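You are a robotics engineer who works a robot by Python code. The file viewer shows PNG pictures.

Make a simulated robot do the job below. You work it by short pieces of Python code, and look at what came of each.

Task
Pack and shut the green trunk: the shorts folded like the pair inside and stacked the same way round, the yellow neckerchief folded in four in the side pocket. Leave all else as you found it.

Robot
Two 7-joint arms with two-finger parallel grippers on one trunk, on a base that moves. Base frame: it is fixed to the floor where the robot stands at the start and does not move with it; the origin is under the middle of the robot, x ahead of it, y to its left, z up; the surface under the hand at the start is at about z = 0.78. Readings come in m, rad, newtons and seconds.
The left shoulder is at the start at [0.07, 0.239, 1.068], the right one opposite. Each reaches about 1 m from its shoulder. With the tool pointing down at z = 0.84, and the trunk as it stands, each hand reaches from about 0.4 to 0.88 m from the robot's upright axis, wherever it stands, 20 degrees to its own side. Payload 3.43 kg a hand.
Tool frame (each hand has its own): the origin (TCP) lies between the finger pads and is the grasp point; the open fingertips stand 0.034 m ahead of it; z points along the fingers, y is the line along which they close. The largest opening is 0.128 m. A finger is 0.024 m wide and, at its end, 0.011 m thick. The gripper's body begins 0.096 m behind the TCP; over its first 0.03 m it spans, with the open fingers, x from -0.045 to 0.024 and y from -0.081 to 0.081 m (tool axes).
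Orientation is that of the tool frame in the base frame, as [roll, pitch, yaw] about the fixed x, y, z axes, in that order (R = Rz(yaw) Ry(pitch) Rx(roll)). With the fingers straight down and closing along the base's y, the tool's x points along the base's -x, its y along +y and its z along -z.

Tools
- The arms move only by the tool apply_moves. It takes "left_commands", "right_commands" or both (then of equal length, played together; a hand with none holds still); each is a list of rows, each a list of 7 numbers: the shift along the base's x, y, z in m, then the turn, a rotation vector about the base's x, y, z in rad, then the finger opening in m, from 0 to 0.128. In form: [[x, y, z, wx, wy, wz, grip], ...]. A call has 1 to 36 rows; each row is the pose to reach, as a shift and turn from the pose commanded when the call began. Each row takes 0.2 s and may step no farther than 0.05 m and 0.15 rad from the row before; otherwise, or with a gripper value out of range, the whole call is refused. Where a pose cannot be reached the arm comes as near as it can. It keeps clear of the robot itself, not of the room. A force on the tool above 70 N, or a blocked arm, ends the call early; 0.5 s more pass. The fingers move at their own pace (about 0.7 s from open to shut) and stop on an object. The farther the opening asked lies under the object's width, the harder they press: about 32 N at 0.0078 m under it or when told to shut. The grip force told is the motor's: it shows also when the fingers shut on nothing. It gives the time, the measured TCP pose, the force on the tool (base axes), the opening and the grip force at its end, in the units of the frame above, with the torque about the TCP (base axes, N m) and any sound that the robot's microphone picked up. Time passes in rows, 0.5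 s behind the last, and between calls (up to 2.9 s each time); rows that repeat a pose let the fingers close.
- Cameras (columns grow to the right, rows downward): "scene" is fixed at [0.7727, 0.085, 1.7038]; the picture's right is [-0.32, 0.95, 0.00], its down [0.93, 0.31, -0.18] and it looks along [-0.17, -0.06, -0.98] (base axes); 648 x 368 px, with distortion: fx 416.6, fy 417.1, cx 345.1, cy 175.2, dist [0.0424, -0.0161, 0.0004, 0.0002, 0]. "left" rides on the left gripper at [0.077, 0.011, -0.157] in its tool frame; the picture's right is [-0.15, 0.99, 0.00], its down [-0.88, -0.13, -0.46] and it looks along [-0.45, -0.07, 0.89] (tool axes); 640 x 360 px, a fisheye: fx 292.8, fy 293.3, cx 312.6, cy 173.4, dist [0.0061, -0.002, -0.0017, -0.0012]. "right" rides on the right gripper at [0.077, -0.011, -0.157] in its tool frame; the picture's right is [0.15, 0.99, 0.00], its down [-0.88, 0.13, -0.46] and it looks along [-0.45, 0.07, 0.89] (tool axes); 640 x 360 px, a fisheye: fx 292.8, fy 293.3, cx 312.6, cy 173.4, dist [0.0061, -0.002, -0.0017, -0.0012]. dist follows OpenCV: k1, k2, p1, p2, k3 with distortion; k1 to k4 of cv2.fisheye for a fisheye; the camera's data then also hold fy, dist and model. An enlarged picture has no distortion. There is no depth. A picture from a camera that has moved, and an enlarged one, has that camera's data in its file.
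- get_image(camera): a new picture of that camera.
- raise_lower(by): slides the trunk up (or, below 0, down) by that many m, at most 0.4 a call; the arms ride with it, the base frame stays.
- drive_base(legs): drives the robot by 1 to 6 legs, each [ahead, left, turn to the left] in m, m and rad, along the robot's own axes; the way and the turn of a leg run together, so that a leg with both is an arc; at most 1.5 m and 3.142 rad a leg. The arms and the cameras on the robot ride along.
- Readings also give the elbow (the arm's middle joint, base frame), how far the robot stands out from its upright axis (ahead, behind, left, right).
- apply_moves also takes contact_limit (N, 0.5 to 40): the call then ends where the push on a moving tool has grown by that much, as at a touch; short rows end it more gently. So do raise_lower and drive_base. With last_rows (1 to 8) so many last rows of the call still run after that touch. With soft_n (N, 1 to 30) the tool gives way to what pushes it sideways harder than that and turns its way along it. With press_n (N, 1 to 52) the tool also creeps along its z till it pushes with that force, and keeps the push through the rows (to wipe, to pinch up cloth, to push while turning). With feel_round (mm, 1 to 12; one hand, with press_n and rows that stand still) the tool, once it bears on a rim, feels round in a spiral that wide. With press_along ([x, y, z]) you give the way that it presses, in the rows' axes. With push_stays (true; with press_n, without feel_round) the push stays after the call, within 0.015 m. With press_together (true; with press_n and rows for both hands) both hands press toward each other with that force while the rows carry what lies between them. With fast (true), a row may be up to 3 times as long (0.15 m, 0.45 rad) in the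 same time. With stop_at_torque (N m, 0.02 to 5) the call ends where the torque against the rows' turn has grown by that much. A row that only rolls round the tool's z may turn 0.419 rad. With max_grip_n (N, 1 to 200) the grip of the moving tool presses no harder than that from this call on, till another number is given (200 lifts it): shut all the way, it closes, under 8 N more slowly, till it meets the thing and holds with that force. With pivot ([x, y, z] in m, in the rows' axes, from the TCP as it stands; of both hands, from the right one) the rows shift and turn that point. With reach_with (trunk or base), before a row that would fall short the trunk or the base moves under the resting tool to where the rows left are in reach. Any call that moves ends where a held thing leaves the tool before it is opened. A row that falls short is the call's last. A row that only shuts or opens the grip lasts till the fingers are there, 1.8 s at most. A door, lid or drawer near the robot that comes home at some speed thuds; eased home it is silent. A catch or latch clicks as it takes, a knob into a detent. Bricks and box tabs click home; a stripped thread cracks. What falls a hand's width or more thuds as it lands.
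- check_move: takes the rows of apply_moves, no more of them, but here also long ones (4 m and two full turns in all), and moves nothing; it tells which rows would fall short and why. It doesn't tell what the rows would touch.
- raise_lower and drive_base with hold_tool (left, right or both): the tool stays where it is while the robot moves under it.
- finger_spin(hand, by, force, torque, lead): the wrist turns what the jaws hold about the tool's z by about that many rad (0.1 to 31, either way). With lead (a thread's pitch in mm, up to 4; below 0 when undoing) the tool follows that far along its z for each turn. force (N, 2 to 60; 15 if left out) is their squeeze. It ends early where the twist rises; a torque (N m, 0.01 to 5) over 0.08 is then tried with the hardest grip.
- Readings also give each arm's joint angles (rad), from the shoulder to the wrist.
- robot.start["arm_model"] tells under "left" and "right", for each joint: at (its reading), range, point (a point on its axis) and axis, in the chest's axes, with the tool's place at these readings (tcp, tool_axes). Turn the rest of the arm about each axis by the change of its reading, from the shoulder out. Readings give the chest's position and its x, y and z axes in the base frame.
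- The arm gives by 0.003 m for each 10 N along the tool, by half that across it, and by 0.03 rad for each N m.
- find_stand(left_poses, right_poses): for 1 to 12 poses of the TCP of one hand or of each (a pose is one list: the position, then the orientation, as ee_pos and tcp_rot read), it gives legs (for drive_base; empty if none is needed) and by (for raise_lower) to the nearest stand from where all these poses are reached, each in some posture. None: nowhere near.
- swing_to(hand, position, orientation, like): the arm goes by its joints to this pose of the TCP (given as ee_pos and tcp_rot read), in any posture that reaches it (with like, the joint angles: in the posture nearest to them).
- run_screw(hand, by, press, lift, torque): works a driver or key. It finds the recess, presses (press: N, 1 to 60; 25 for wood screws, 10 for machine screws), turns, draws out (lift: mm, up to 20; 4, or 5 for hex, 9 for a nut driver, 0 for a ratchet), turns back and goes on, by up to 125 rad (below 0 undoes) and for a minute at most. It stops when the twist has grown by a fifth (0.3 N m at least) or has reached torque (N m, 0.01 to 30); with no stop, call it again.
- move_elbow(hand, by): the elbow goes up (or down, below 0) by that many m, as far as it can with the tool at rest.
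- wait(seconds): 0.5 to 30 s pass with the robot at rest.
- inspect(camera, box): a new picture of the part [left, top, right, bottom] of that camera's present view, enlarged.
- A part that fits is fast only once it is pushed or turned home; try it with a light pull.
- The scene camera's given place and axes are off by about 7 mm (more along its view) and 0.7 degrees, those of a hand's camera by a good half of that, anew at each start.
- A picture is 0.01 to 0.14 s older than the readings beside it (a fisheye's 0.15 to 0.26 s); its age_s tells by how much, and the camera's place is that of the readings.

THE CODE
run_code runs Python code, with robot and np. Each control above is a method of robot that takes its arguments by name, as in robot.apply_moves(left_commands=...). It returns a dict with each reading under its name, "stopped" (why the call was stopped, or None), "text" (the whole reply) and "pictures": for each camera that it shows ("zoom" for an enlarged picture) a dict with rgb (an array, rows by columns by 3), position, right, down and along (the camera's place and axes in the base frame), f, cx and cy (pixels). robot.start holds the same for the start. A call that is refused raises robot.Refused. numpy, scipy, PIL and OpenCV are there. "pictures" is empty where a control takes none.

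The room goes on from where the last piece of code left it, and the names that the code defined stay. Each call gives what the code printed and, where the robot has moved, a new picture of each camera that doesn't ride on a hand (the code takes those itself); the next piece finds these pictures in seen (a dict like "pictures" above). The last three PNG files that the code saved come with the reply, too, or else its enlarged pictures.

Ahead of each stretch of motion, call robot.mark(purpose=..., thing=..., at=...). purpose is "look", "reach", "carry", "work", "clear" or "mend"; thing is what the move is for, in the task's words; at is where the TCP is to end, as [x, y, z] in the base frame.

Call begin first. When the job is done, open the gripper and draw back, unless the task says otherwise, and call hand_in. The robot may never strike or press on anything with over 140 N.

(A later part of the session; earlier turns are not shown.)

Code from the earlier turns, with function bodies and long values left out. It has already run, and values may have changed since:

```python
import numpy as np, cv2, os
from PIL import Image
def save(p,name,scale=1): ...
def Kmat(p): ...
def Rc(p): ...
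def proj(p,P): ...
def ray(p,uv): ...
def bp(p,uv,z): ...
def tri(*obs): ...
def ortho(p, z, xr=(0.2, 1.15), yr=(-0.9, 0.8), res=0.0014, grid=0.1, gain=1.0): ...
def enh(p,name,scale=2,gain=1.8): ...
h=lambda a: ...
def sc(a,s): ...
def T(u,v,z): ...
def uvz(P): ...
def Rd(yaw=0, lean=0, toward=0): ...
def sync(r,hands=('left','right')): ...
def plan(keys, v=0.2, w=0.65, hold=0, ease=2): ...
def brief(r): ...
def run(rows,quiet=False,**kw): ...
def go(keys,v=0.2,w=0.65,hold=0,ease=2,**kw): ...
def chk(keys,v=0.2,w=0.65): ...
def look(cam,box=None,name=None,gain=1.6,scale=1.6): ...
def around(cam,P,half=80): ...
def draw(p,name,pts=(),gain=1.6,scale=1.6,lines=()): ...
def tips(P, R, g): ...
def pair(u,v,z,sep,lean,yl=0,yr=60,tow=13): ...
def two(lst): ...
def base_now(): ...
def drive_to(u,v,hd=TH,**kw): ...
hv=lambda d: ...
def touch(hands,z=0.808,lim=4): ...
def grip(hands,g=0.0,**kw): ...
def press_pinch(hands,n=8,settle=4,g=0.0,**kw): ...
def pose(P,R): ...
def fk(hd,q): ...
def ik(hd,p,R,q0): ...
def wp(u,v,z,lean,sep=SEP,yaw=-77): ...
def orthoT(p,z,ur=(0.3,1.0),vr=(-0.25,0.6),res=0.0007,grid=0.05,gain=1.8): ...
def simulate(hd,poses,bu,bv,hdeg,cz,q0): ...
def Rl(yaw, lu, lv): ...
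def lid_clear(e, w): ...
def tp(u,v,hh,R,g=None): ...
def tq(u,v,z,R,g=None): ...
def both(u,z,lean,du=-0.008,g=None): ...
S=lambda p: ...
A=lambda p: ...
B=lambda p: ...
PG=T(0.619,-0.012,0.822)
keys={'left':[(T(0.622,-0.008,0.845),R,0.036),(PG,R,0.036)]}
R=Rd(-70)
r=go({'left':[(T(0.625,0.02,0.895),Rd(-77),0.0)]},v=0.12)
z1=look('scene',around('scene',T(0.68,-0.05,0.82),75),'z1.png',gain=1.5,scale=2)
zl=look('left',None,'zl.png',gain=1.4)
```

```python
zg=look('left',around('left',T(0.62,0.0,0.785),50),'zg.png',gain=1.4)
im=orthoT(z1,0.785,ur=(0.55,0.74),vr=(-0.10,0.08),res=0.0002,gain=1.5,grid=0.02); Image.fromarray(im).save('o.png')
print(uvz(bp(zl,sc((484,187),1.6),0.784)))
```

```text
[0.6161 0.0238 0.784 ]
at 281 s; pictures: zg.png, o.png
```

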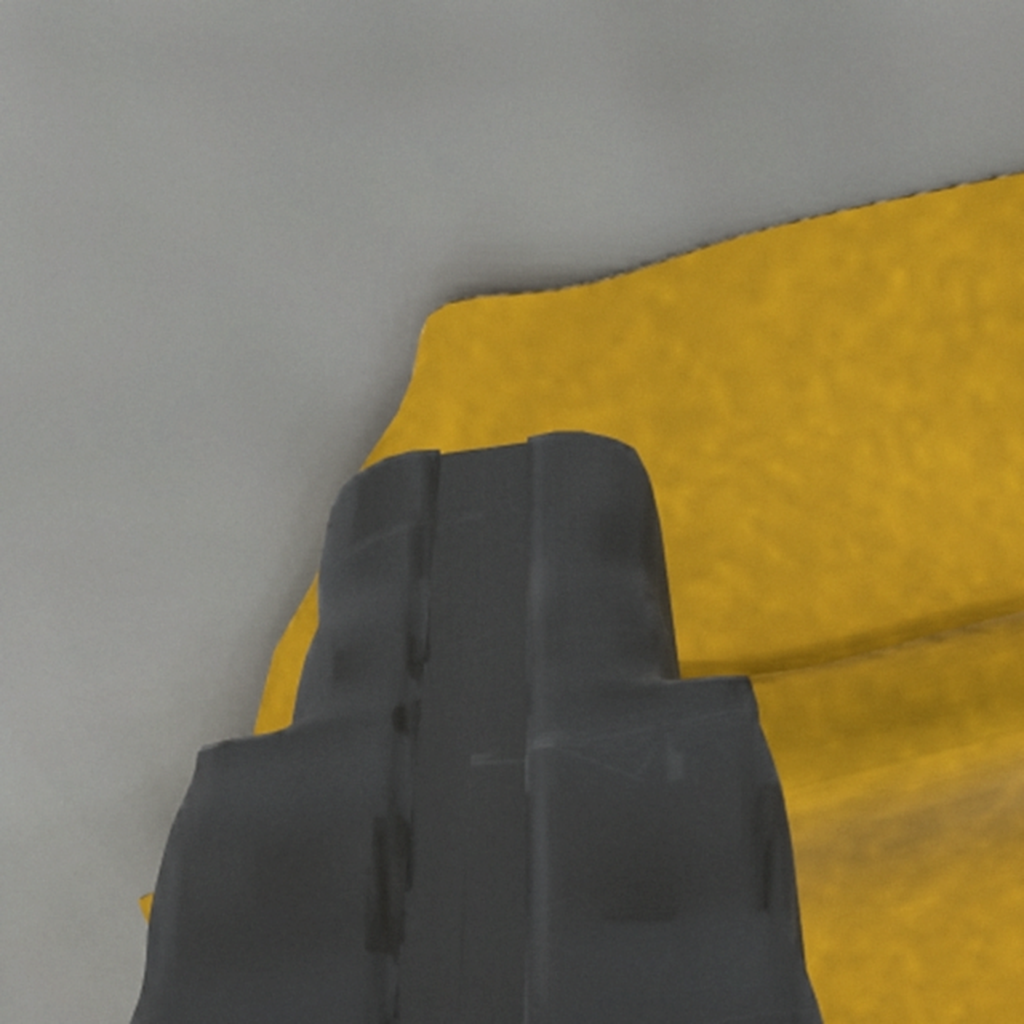

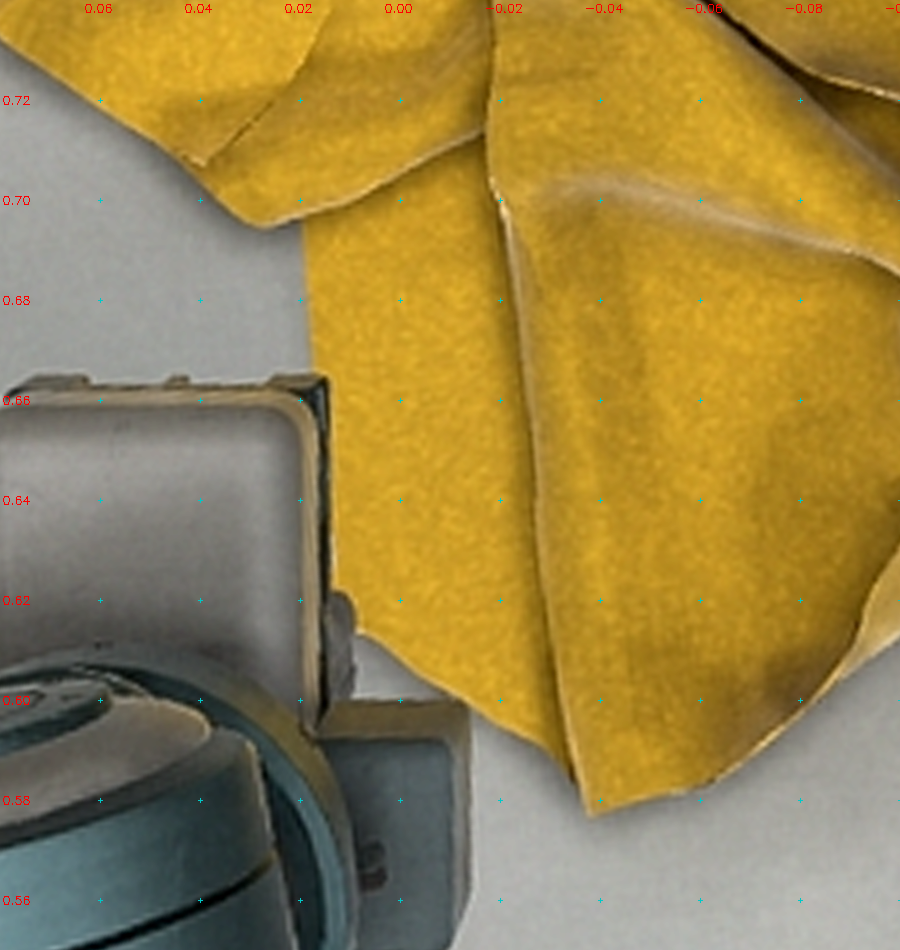

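```python
R=Rd(-80); PG=T(0.623,0.003,0.821)
robot.mark(purpose='mend',thing='yellow neckerchief, second corner',at=list(PG))
r0=go({'left':[(T(0.623,0.005,0.85),R,0.05),(PG,R,0.05)]},v=0.09,hold=2,quiet=True)
print({k:r0[k] for k in r0 if k.startswith('left_') and ('force' in k or 'moment' in k or 'width' in k)})
r1=run({'left_commands':[[0,0,0,0,0,0,0.05]]*6},press_n=10)
print({k:r1[k] for k in r1 if k.startswith('left_') and ('force' in k or 'moment' in k or 'width' in k or 'rot' in k)})
dM=np.array(r1['left_moment'])-np.array(r0['left_moment']); dF=np.array(r1['left_force'])-np.array(r0['left_force'])
print('cop u,v',uvz([-(dM[1]+0.034*dF[0])/dF[2],(dM[0]-0.034*dF[1])/dF[2],0]),dF,dM)
zg=look('left',around('left',T(0.62,0.0,0.785),70),'zg.png',gain=1.4)
```

```text
{'left_force': [0.3, 0.0, 0.5], 'left_mean force': [0.29, -0.1, 0.22], 'left_moment': [0.01, 0.07, 0.0], 'left_gripper_width': 0.05, 'left_finger_force': 0.0}
 resync left off [ 0.0001  0.0005 -0.0059]
t=284.2 stopped=None
 left pos [0.6065 0.1436 0.8151] uvz [0.6233 0.0035 0.8151] F [-0.7 -0.1 10.4] w 0.0500 ff 0.1
 right pos [ 0.6953 -0.035   0.9051] uvz [ 0.6696 -0.1905  0.9051] F [-0.4  0.7 -0.2] w 0.0024 ff 8.3
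 left joints allow a turn about the tool's z of: [2.618, -3.142]
{'left_tcp_rot': [3.14, -0.002, 1.754], 'left_force': [-0.7, -0.1, 10.4], 'left_mean force': [-0.44, 0.3, 7.9], 'left_moment': [0.06, -0.04, 0.0], 'left_gripper_width': 0.05, 'left_finger_force': 0.1}
cop u,v [0.0154 0.002  0.    ] [-1.  -0.1  9.9] [ 0.05 -0.11  0.  ]
at 284 s; pictures: scene, zg.png
```

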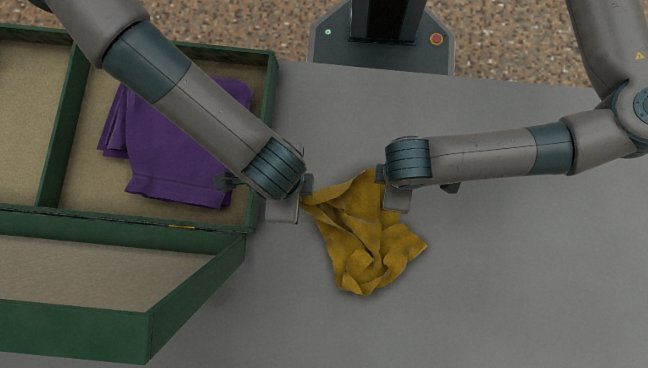

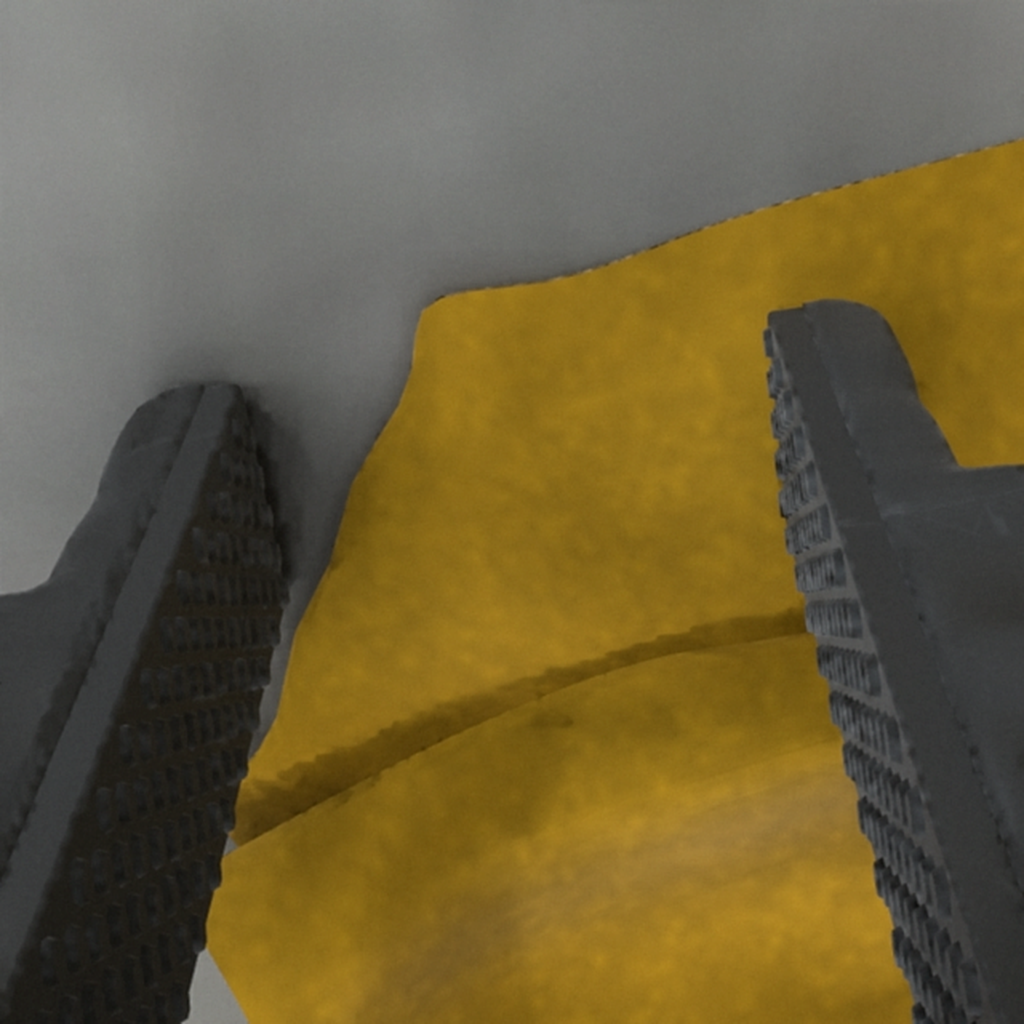

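```python
r=press_pinch(['left'],10,1)
zg=look('left',around('left',T(0.62,0.0,0.785),70),'zg.png',gain=1.4)
```

```text
resync left off [ 0.001  -0.0003  0.0001]
t=286.0 stopped=None
 left pos [0.6075 0.1433 0.8152] uvz [0.6242 0.003  0.8152] F [ 2.   0.7 10.4] w 0.0080 ff 23.9
 right pos [ 0.6954 -0.0351  0.9053] uvz [ 0.6697 -0.1906  0.9053] F [-0.6  0.6 -0.1] w 0.0024 ff 8.3
 left joints allow a turn about the tool's z of: [2.618, -3.142]
at 286 s; pictures: scene, zg.png
```

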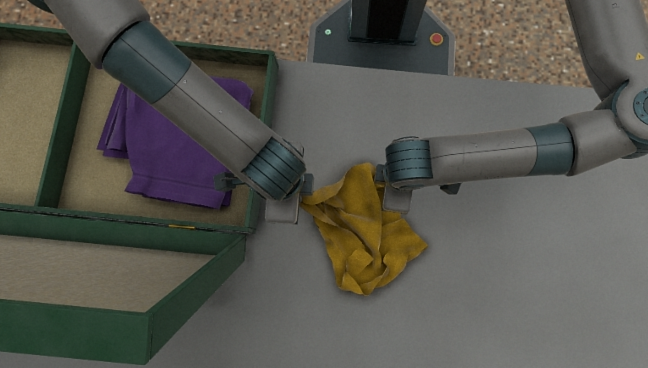

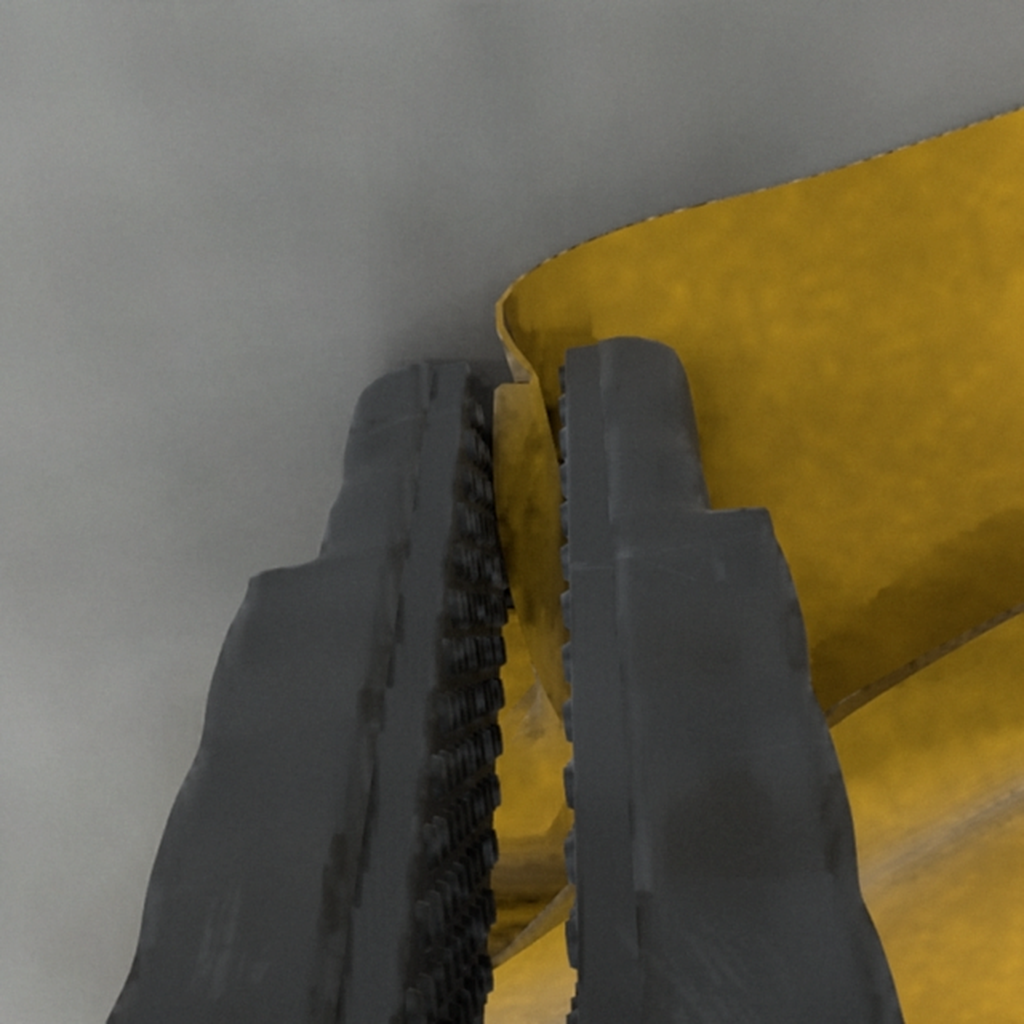

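```python
robot.mark(purpose='work',thing='yellow neckerchief, lift by two corners',at=list(T(0.65,0.14,1.0)))
r=go({'left':[(T(0.624,0.003,0.824),Rd(-80),0.0)]},v=0.03,ease=0,hold=1,quiet=True)
print(r['left_gripper_width'])
keys={'left':[(T(0.63,0.03,0.90),Rd(-78),0.0),(T(0.65,0.13,1.0),Rd(-77),0.0)],
      'right':[(T(0.66,-0.17,0.93),Rd(-256),0.0),(T(0.65,-0.11,1.0),Rd(-257),0.0)]}
if r['left_gripper_width']>0.0012:
    r=go(keys,v=0.13)
z1=look('scene',[230,90,520,330],'z1.png',gain=1.5,scale=2)
zl=look('left',[0,0,640,360],'zl.png',gain=1.4,scale=1.2)
zr=look('right',[0,0,640,360],'zr.png',gain=1.4,scale=1.2)
```

```text
0.0074
t=290.1 stopped=None
 left pos [0.6041 0.2741 0.9994] uvz [0.6503 0.1312 0.9994] F [ 0.2 -0.3  0.1] w 0.0074 ff 21.7
 right pos [0.6581 0.0394 1.0001] uvz [ 0.6501 -0.1097  1.0001] F [-1.1  0.3  0.2] w 0.0024 ff 8.6
 left joints allow a turn about the tool's z of: [2.618, -3.84] | right joints allow a turn about the tool's z of: [0.698, -5.76]
at 290 s; pictures: scene, z1.png, zl.png, zr.png
```

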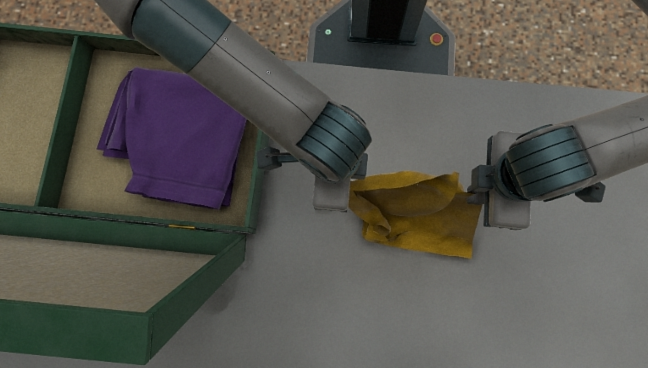

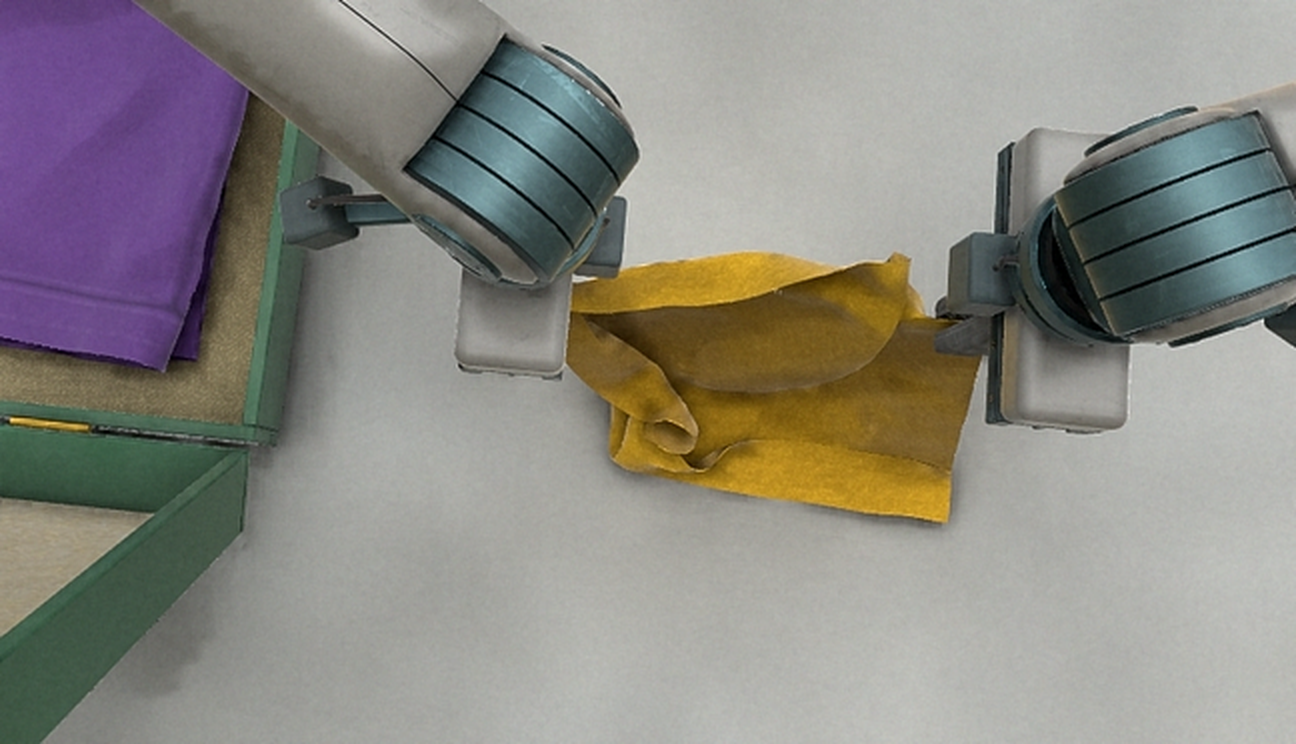

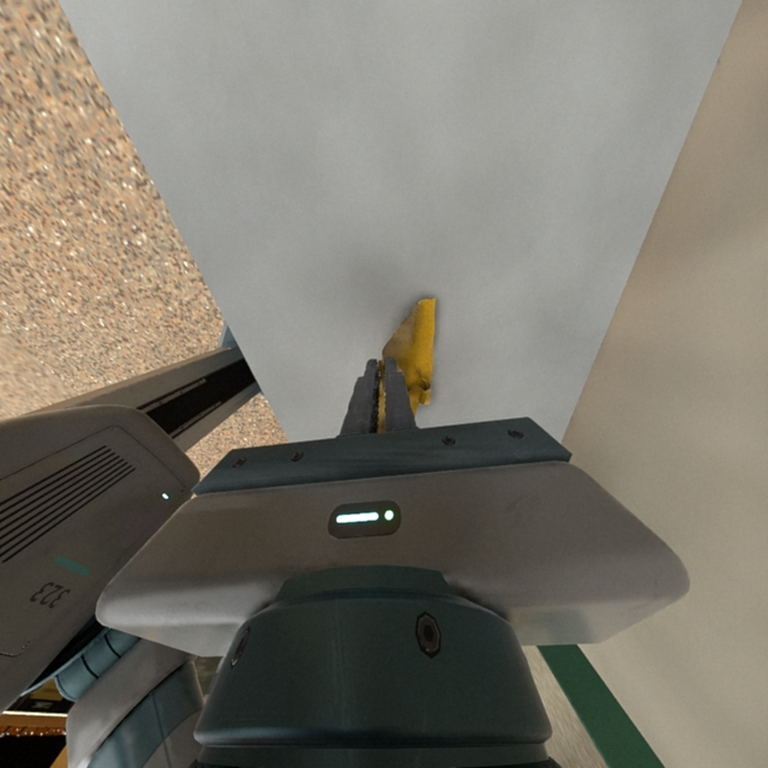

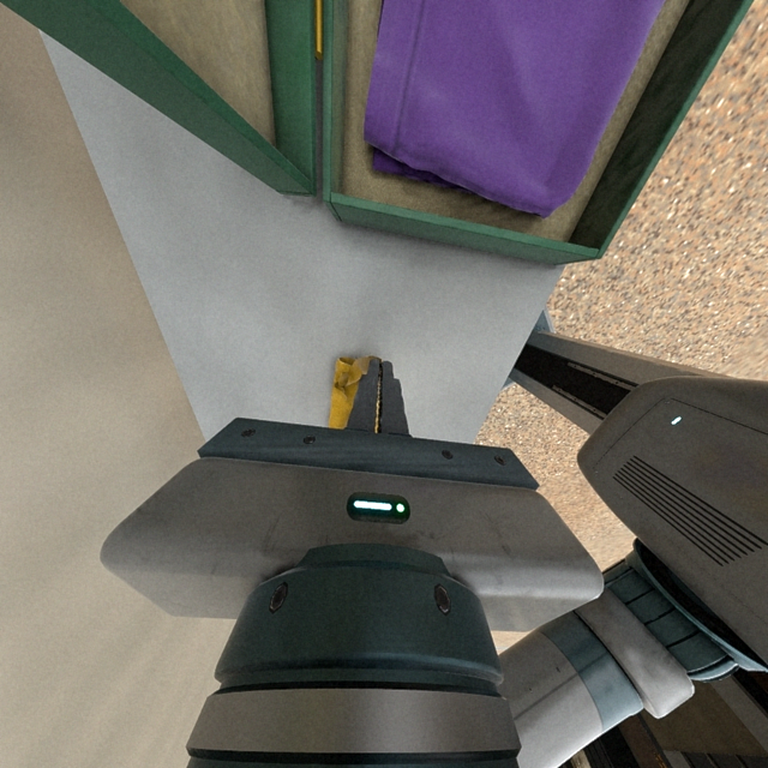

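```python
keys={'left':[(T(0.64,0.19,1.18),Rd(-77),0.0)],
      'right':[(T(0.64,-0.07,1.18),Rd(-257),0.0)]}
chk(keys)
r=go(keys,v=0.15)
z1=look('scene',[260,60,600,330],'z1.png',gain=1.5,scale=2)
```

```text
7 rows: every row is in reach
t=292.5 stopped=None
 left pos [0.581  0.3292 1.1791] uvz [0.6402 0.1901 1.1791] F [0.2 0.3 0. ] w 0.0074 ff 21.5
 right pos [0.6395 0.0763 1.1799] uvz [ 0.6403 -0.0695  1.1799] F [-0.6  0.3  0. ] w 0.0024 ff 8.5
 left joints allow a turn about the tool's z of: [2.269, -4.014] | right joints allow a turn about the tool's z of: [0.873, -5.76]
at 293 s; pictures: scene, z1.png
```

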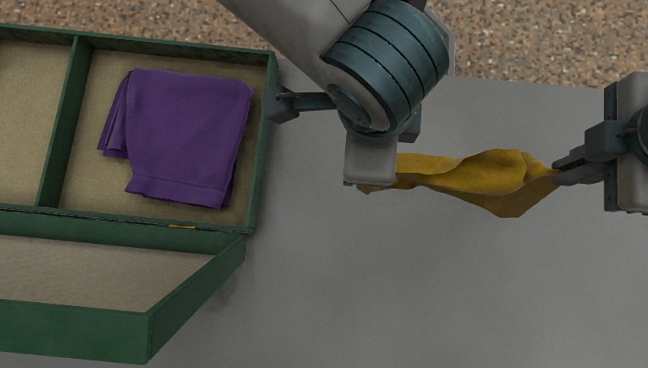

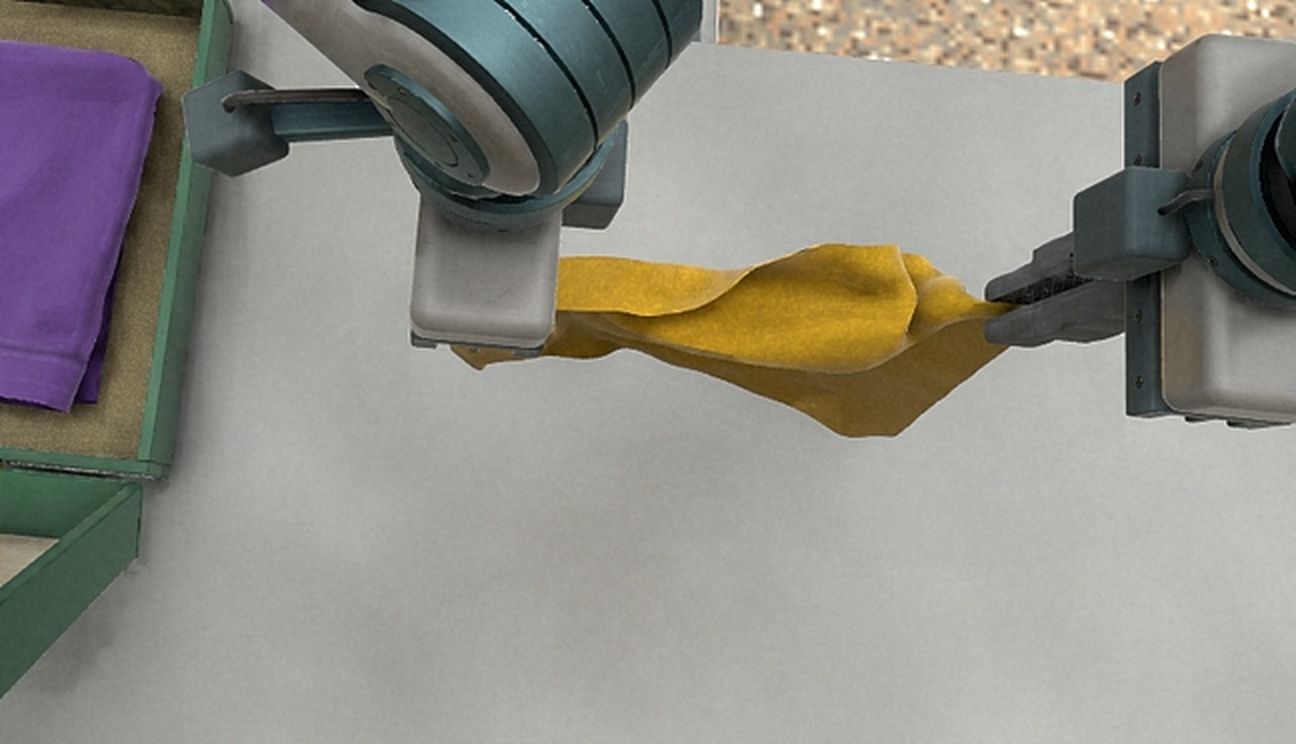

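```python
keys={'left':[(T(0.64,0.215,1.18),Rd(-77),0.0)],
      'right':[(T(0.64,-0.095,1.18),Rd(-257),0.0)]}
r=go(keys,v=0.025,ease=0,contact_limit=3)
z1=look('scene',[260,60,620,330],'z1.png',gain=1.5,scale=2)
zl=look('left',[160,40,480,300],'zl.png',gain=1.4,scale=1.2)
zr=look('right',[160,40,480,300],'zr.png',gain=1.4,scale=1.2)
```

```text
t=297.0 stopped=None
 left pos [0.576  0.3538 1.1791] uvz [0.6408 0.2152 1.1791] F [ 0.3 -1.3  0.1] w 0.0076 ff 22.1
 right pos [0.6448 0.0514 1.1808] uvz [ 0.6398 -0.095   1.1808] F [-0.3  2.  -0.2] w 0.0024 ff 8.1
 left joints allow a turn about the tool's z of: [2.269, -4.014] | right joints allow a turn about the tool's z of: [0.873, -5.76]
at 297 s; pictures: scene, z1.png, zl.png, zr.png
```

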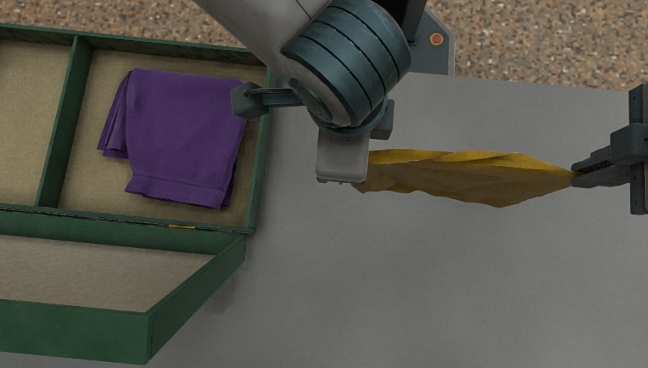

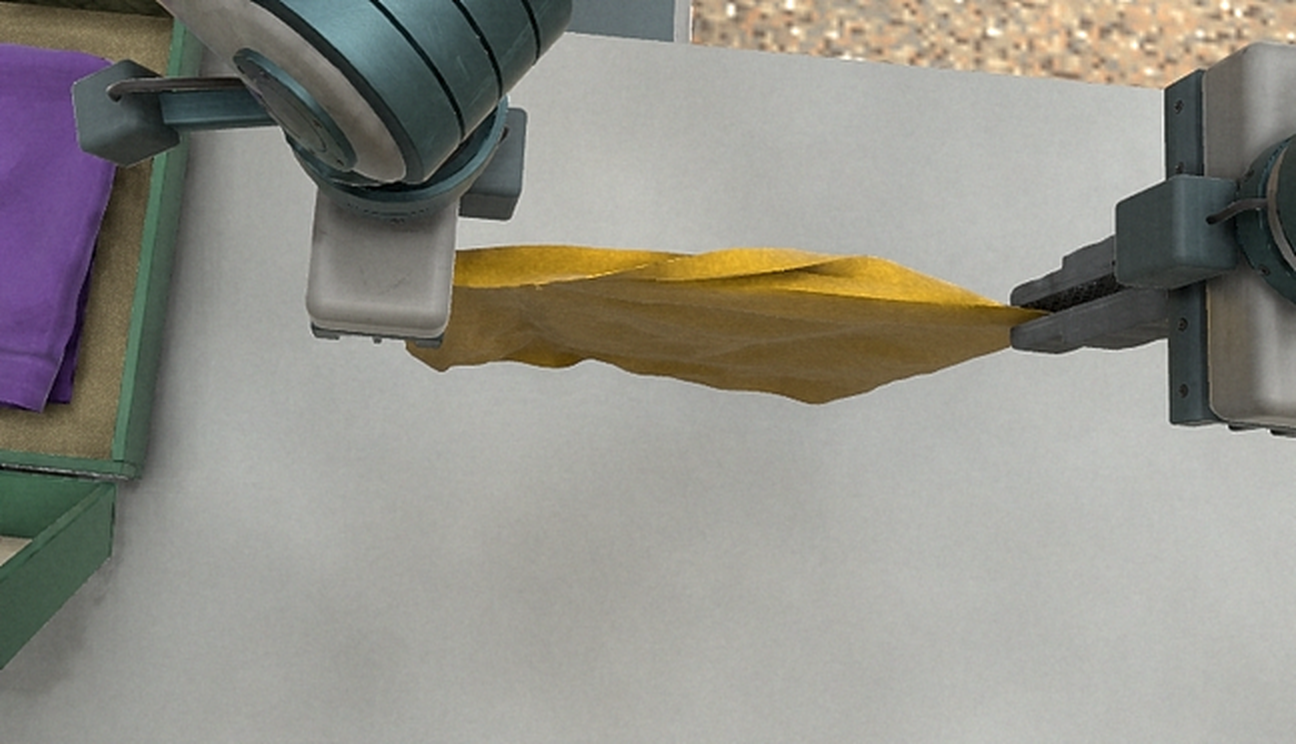

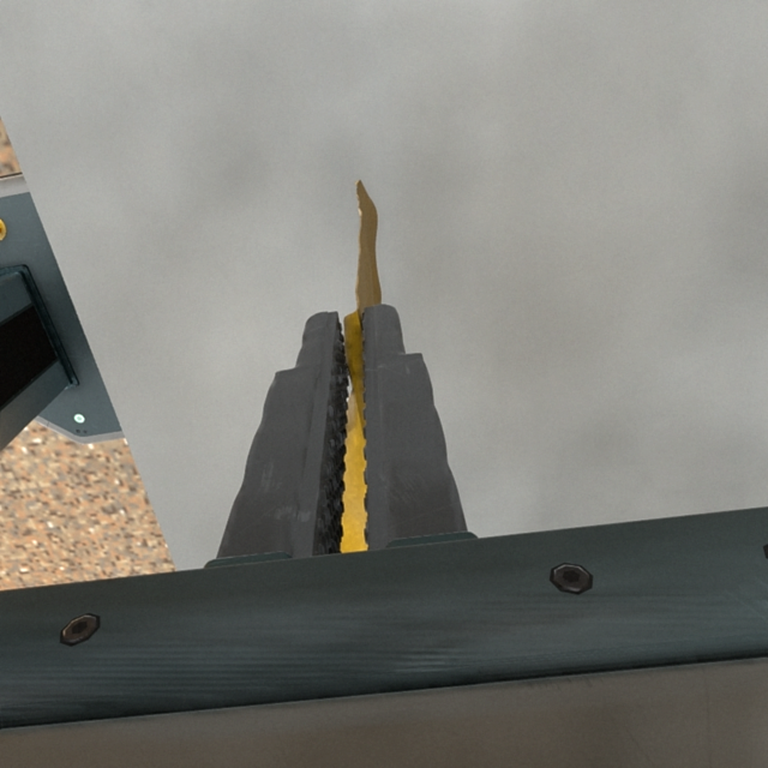

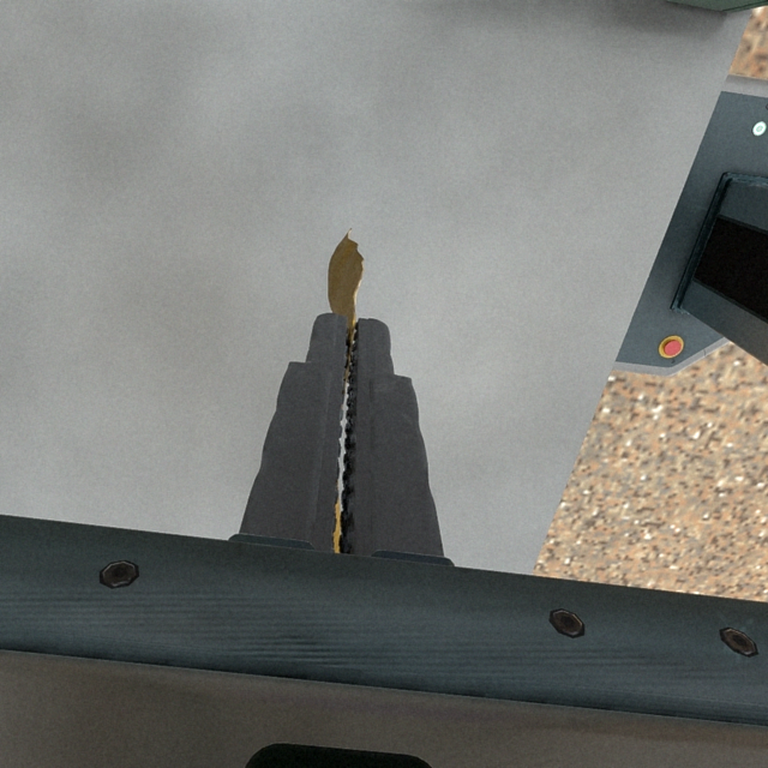

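```python
X,e=tri((z1,sc((818,403),2)),(zl,sc((360,180),1.2))); print('E',uvz(X),e)
X,e=tri((z1,sc((440,372),2)),(zr,sc((349,230),1.2))); print('D',uvz(X),e)
zd=look('scene',around('scene',T(0.64,-0.08,0.85),25),'zd.png',gain=1.8,scale=1.5)
zr=look('right',[280,90,340,170],'zr.png',gain=1.6,scale=1.2)
```

```text
E [0.6402 0.2296 0.8095] [0.0009414689593706217, 0.0009414689593705219]
D [ 0.645  -0.0651  0.8145] [0.00045034149140133135, 0.00045034149140142]
at 297 s; pictures: zd.png, zr.png
```

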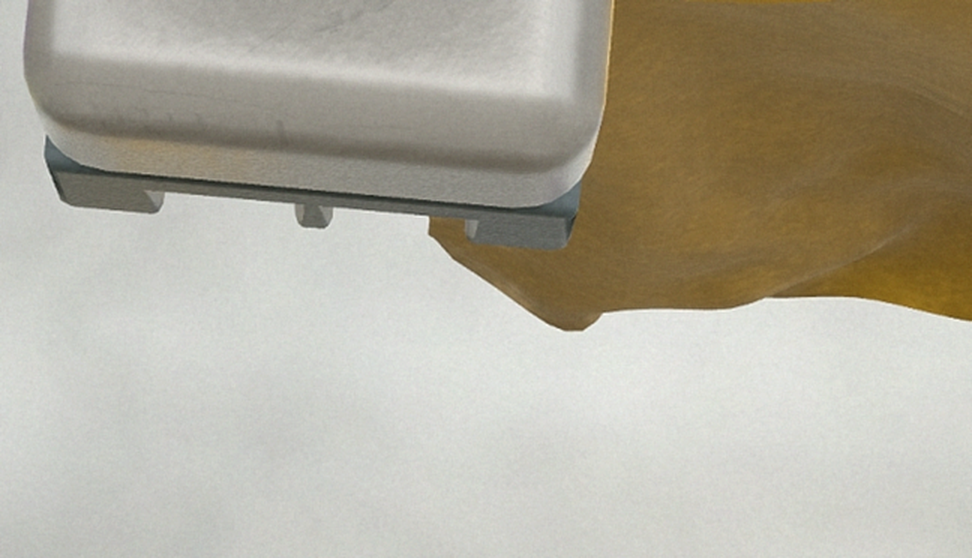

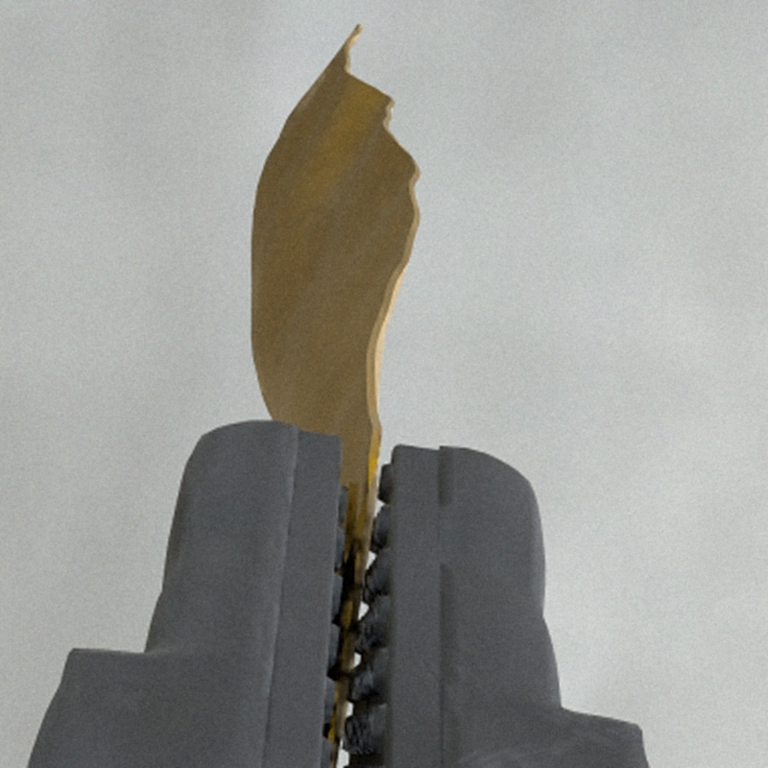

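```python
def nk(u,z,lean=0,vc=0.06,sep=0.306,g=0.0):
    return (tq(u,vc+sep/2,z,Rl(-77,lean,0),g),tq(u,vc-sep/2,z,Rl(-257,lean,0),g))
k1=two([nk(0.445,1.135)])
k2=two([nk(0.445,1.135),nk(0.49,1.10),nk(0.66,0.93),nk(0.79,0.815,-4),nk(0.82,0.793,-6)])
chk(k2)
for hd in ('left','right'):
    for P,R,g in k2[hd]: print(hd,uvz(P))
```

```text
20 rows: every row is in reach
left [0.445 0.213 1.169]
left [0.49  0.213 1.134]
left [0.66  0.213 0.964]
left [0.7924 0.213  0.8489]
left [0.8236 0.213  0.8268]
right [ 0.445 -0.093  1.169]
right [ 0.49  -0.093  1.134]
right [ 0.66  -0.093  0.964]
right [ 0.7924 -0.093   0.8489]
right [ 0.8236 -0.093   0.8268]
at 297 s; pictures: scene
```

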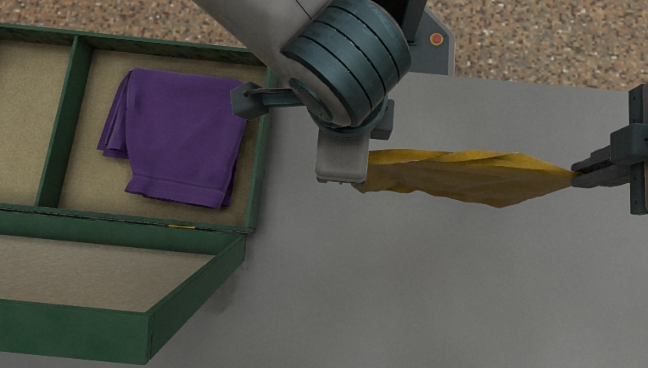

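```python
robot.mark(purpose='work',thing='yellow neckerchief, lay flat',at=list(T(0.82,0.06,0.827)))
r=go(k1,v=0.12,ease=3,hold=2,quiet=True)
r=go(two([nk(0.49,1.10),nk(0.66,0.93),nk(0.79,0.815,-4),nk(0.82,0.793,-6)]),v=0.12)
z1=look('scene',[290,90,540,350],'z1.png',gain=1.5,scale=2)
zl=look('left',[0,0,640,360],'zl.png',gain=1.4,scale=1.2)
zr=look('right',[0,0,640,360],'zr.png',gain=1.4,scale=1.2)
```

```text
t=305.6 stopped=None
 left pos [0.7554 0.3932 0.8259] uvz [0.8245 0.2132 0.8259] F [-0.3  0.   0.5] w 0.0074 ff 21.9
 right pos [0.8234 0.0941 0.8269] uvz [ 0.8235 -0.0935  0.8269] F [0.  0.3 0.5] w 0.0024 ff 7.6
 left joints allow a turn about the tool's z of: [1.745, -4.189] | right joints allow a turn about the tool's z of: [0.873, -5.061]
at 306 s; pictures: scene, z1.png, zl.png, zr.png
```

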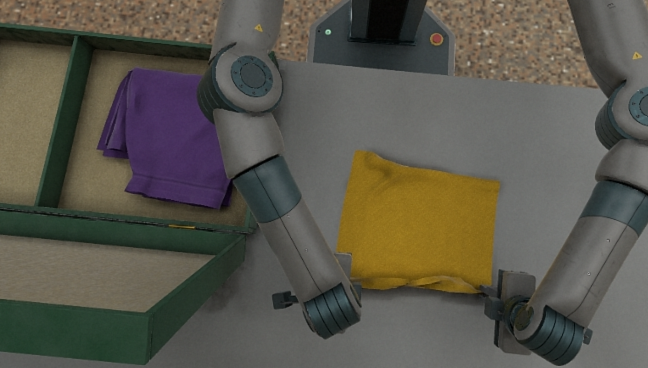

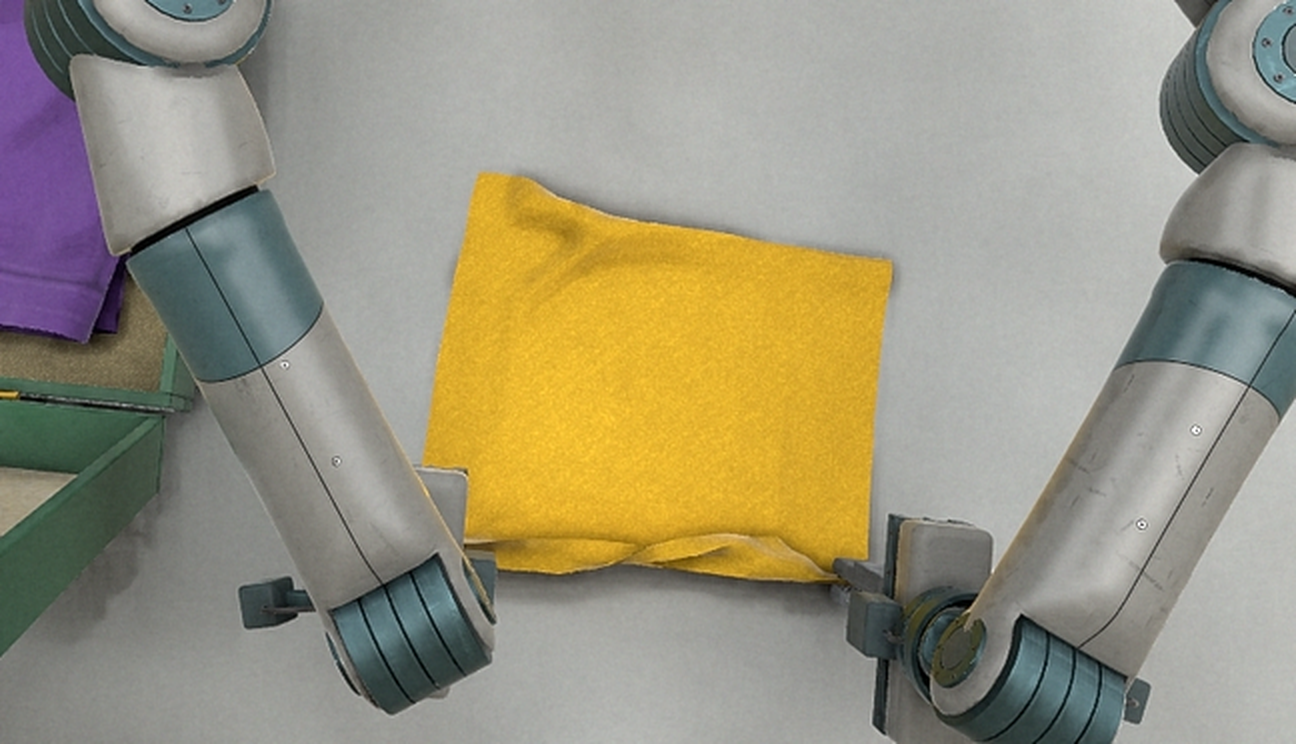

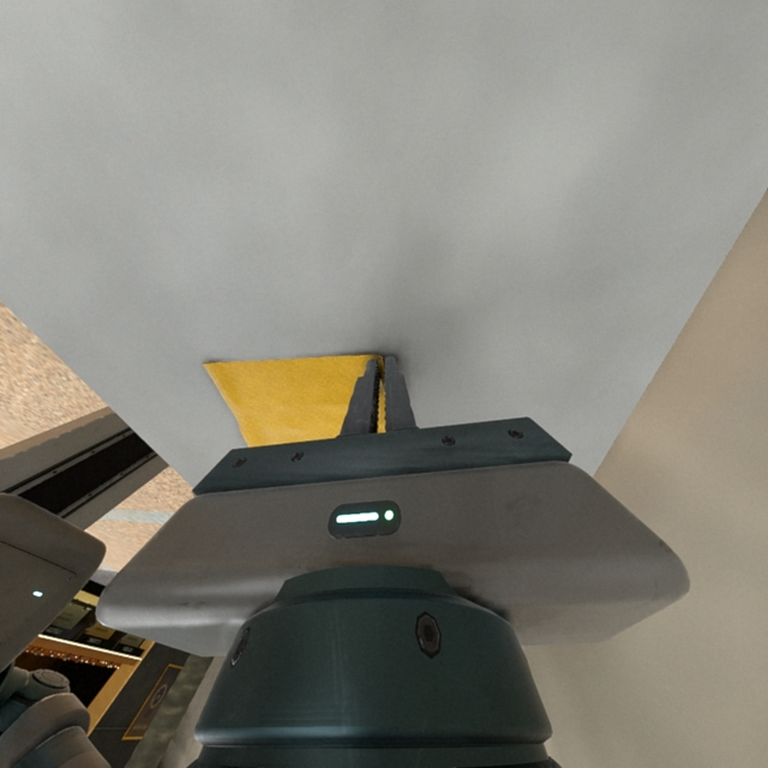

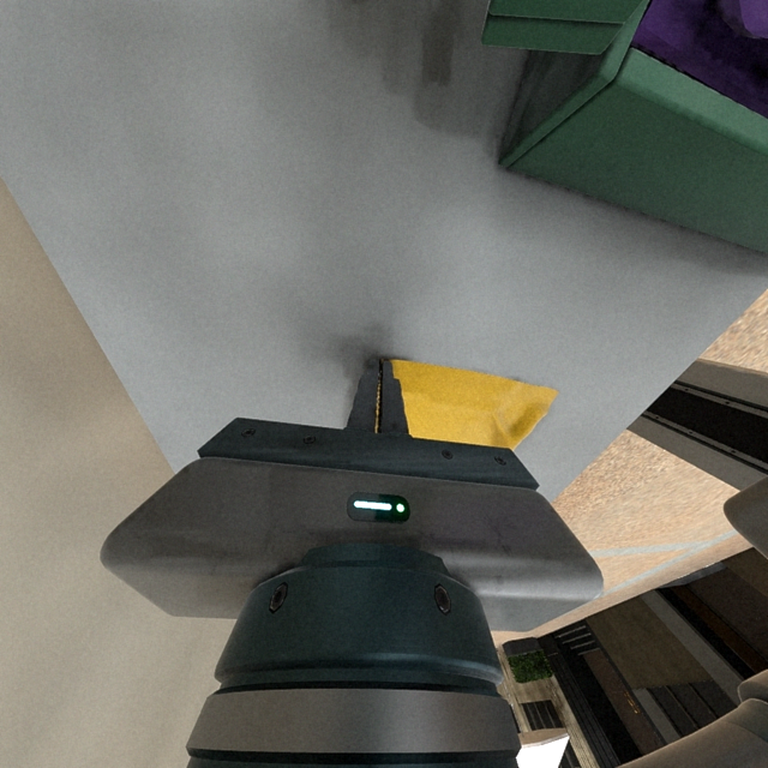

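```python
zn=look('scene',[340,135,440,195],'zn.png',gain=1.5,scale=1.8)
zr=look('right',around('right',T(0.56,-0.06,0.785),35),'zr.png',gain=1.4,scale=1.3)
zl=look('left',around('left',T(0.58,0.21,0.785),30),'zl.png',gain=1.4,scale=1.3)
for px in [(480,172),(893,260),(620,215),(868,555),(425,465)]: print(uvz(bp(z1,sc(px,2),0.784)))
```

```text
[ 0.5399 -0.0896  0.784 ]
[0.5784 0.2365 0.784 ]
[0.5636 0.0227 0.784 ]
[0.8032 0.2249 0.784 ]
[ 0.7701 -0.1095  0.784 ]
at 306 s; pictures: zn.png, zr.png, zl.png
```

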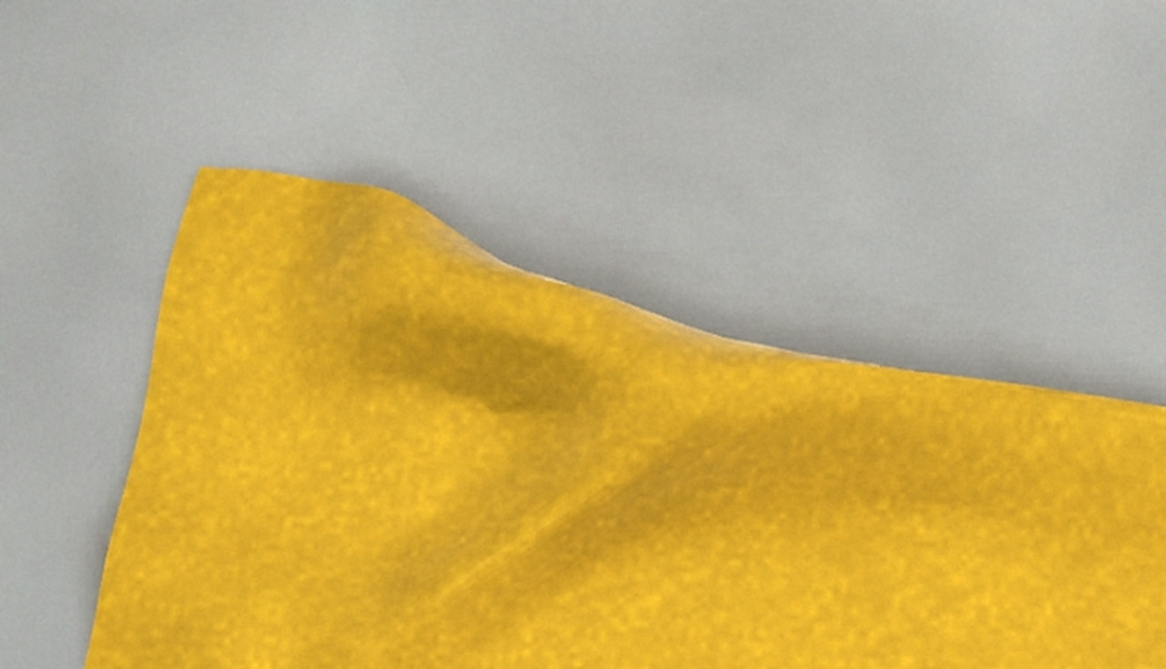

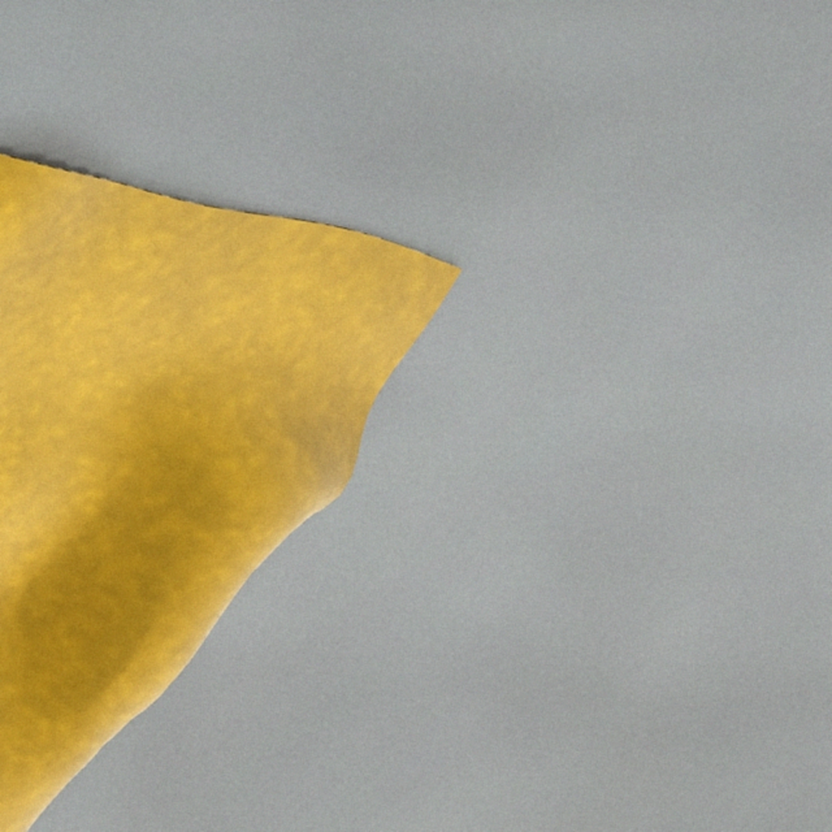

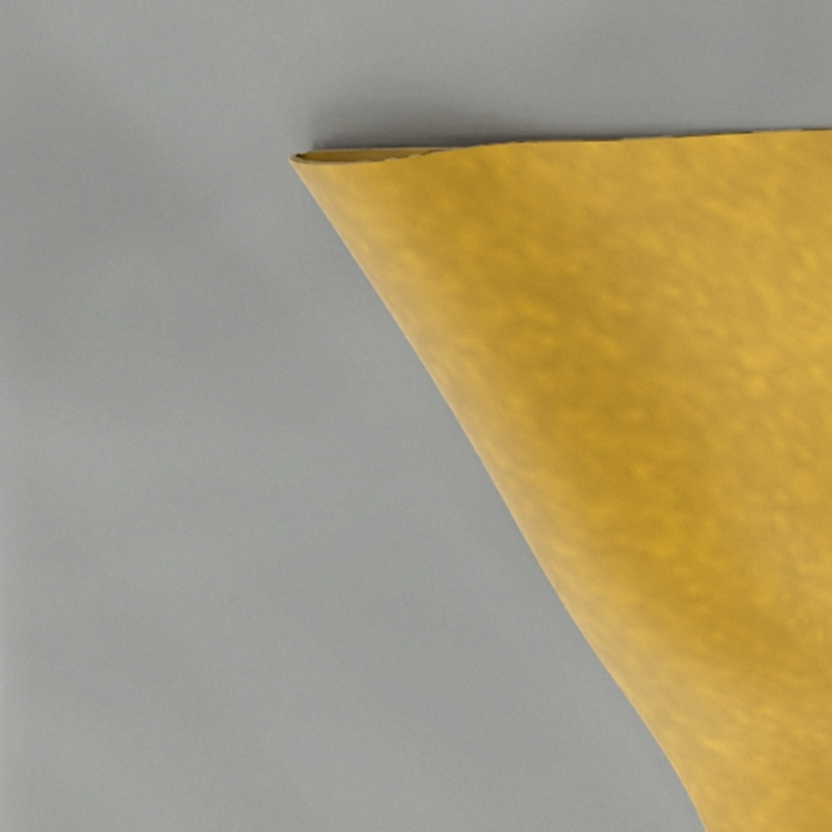

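```python
robot.mark(purpose='mend',thing='yellow neckerchief, tucked edge',at=list(T(0.46,0.06,1.15)))
r=go(two([nk(0.78,0.90,-3),nk(0.68,1.02),nk(0.56,1.10),nk(0.46,1.115)]),v=0.16,ease=3,hold=2)
zl=look('left',[270,70,350,180],'zl.png',gain=1.4,scale=1.2)
zr=look('right',[270,70,350,180],'zr.png',gain=1.4,scale=1.2)
z1=look('scene',[290,0,640,220],'z1.png',gain=1.5,scale=2)
```

```text
t=310.2 stopped=None
 left pos [0.4009 0.3111 1.1486] uvz [0.4606 0.2129 1.1486] F [ 0.1  0.1 -0.2] w 0.0074 ff 22.0
 right pos [0.4695 0.0123 1.1492] uvz [ 0.4602 -0.0936  1.1492] F [-0.2  0.7  0.3] w 0.0024 ff 8.3
 left joints allow a turn about the tool's z of: [2.793, -3.84] | right joints allow a turn about the tool's z of: [0.524, -6.283]
at 311 s; pictures: scene, zl.png, zr.png, z1.png
```

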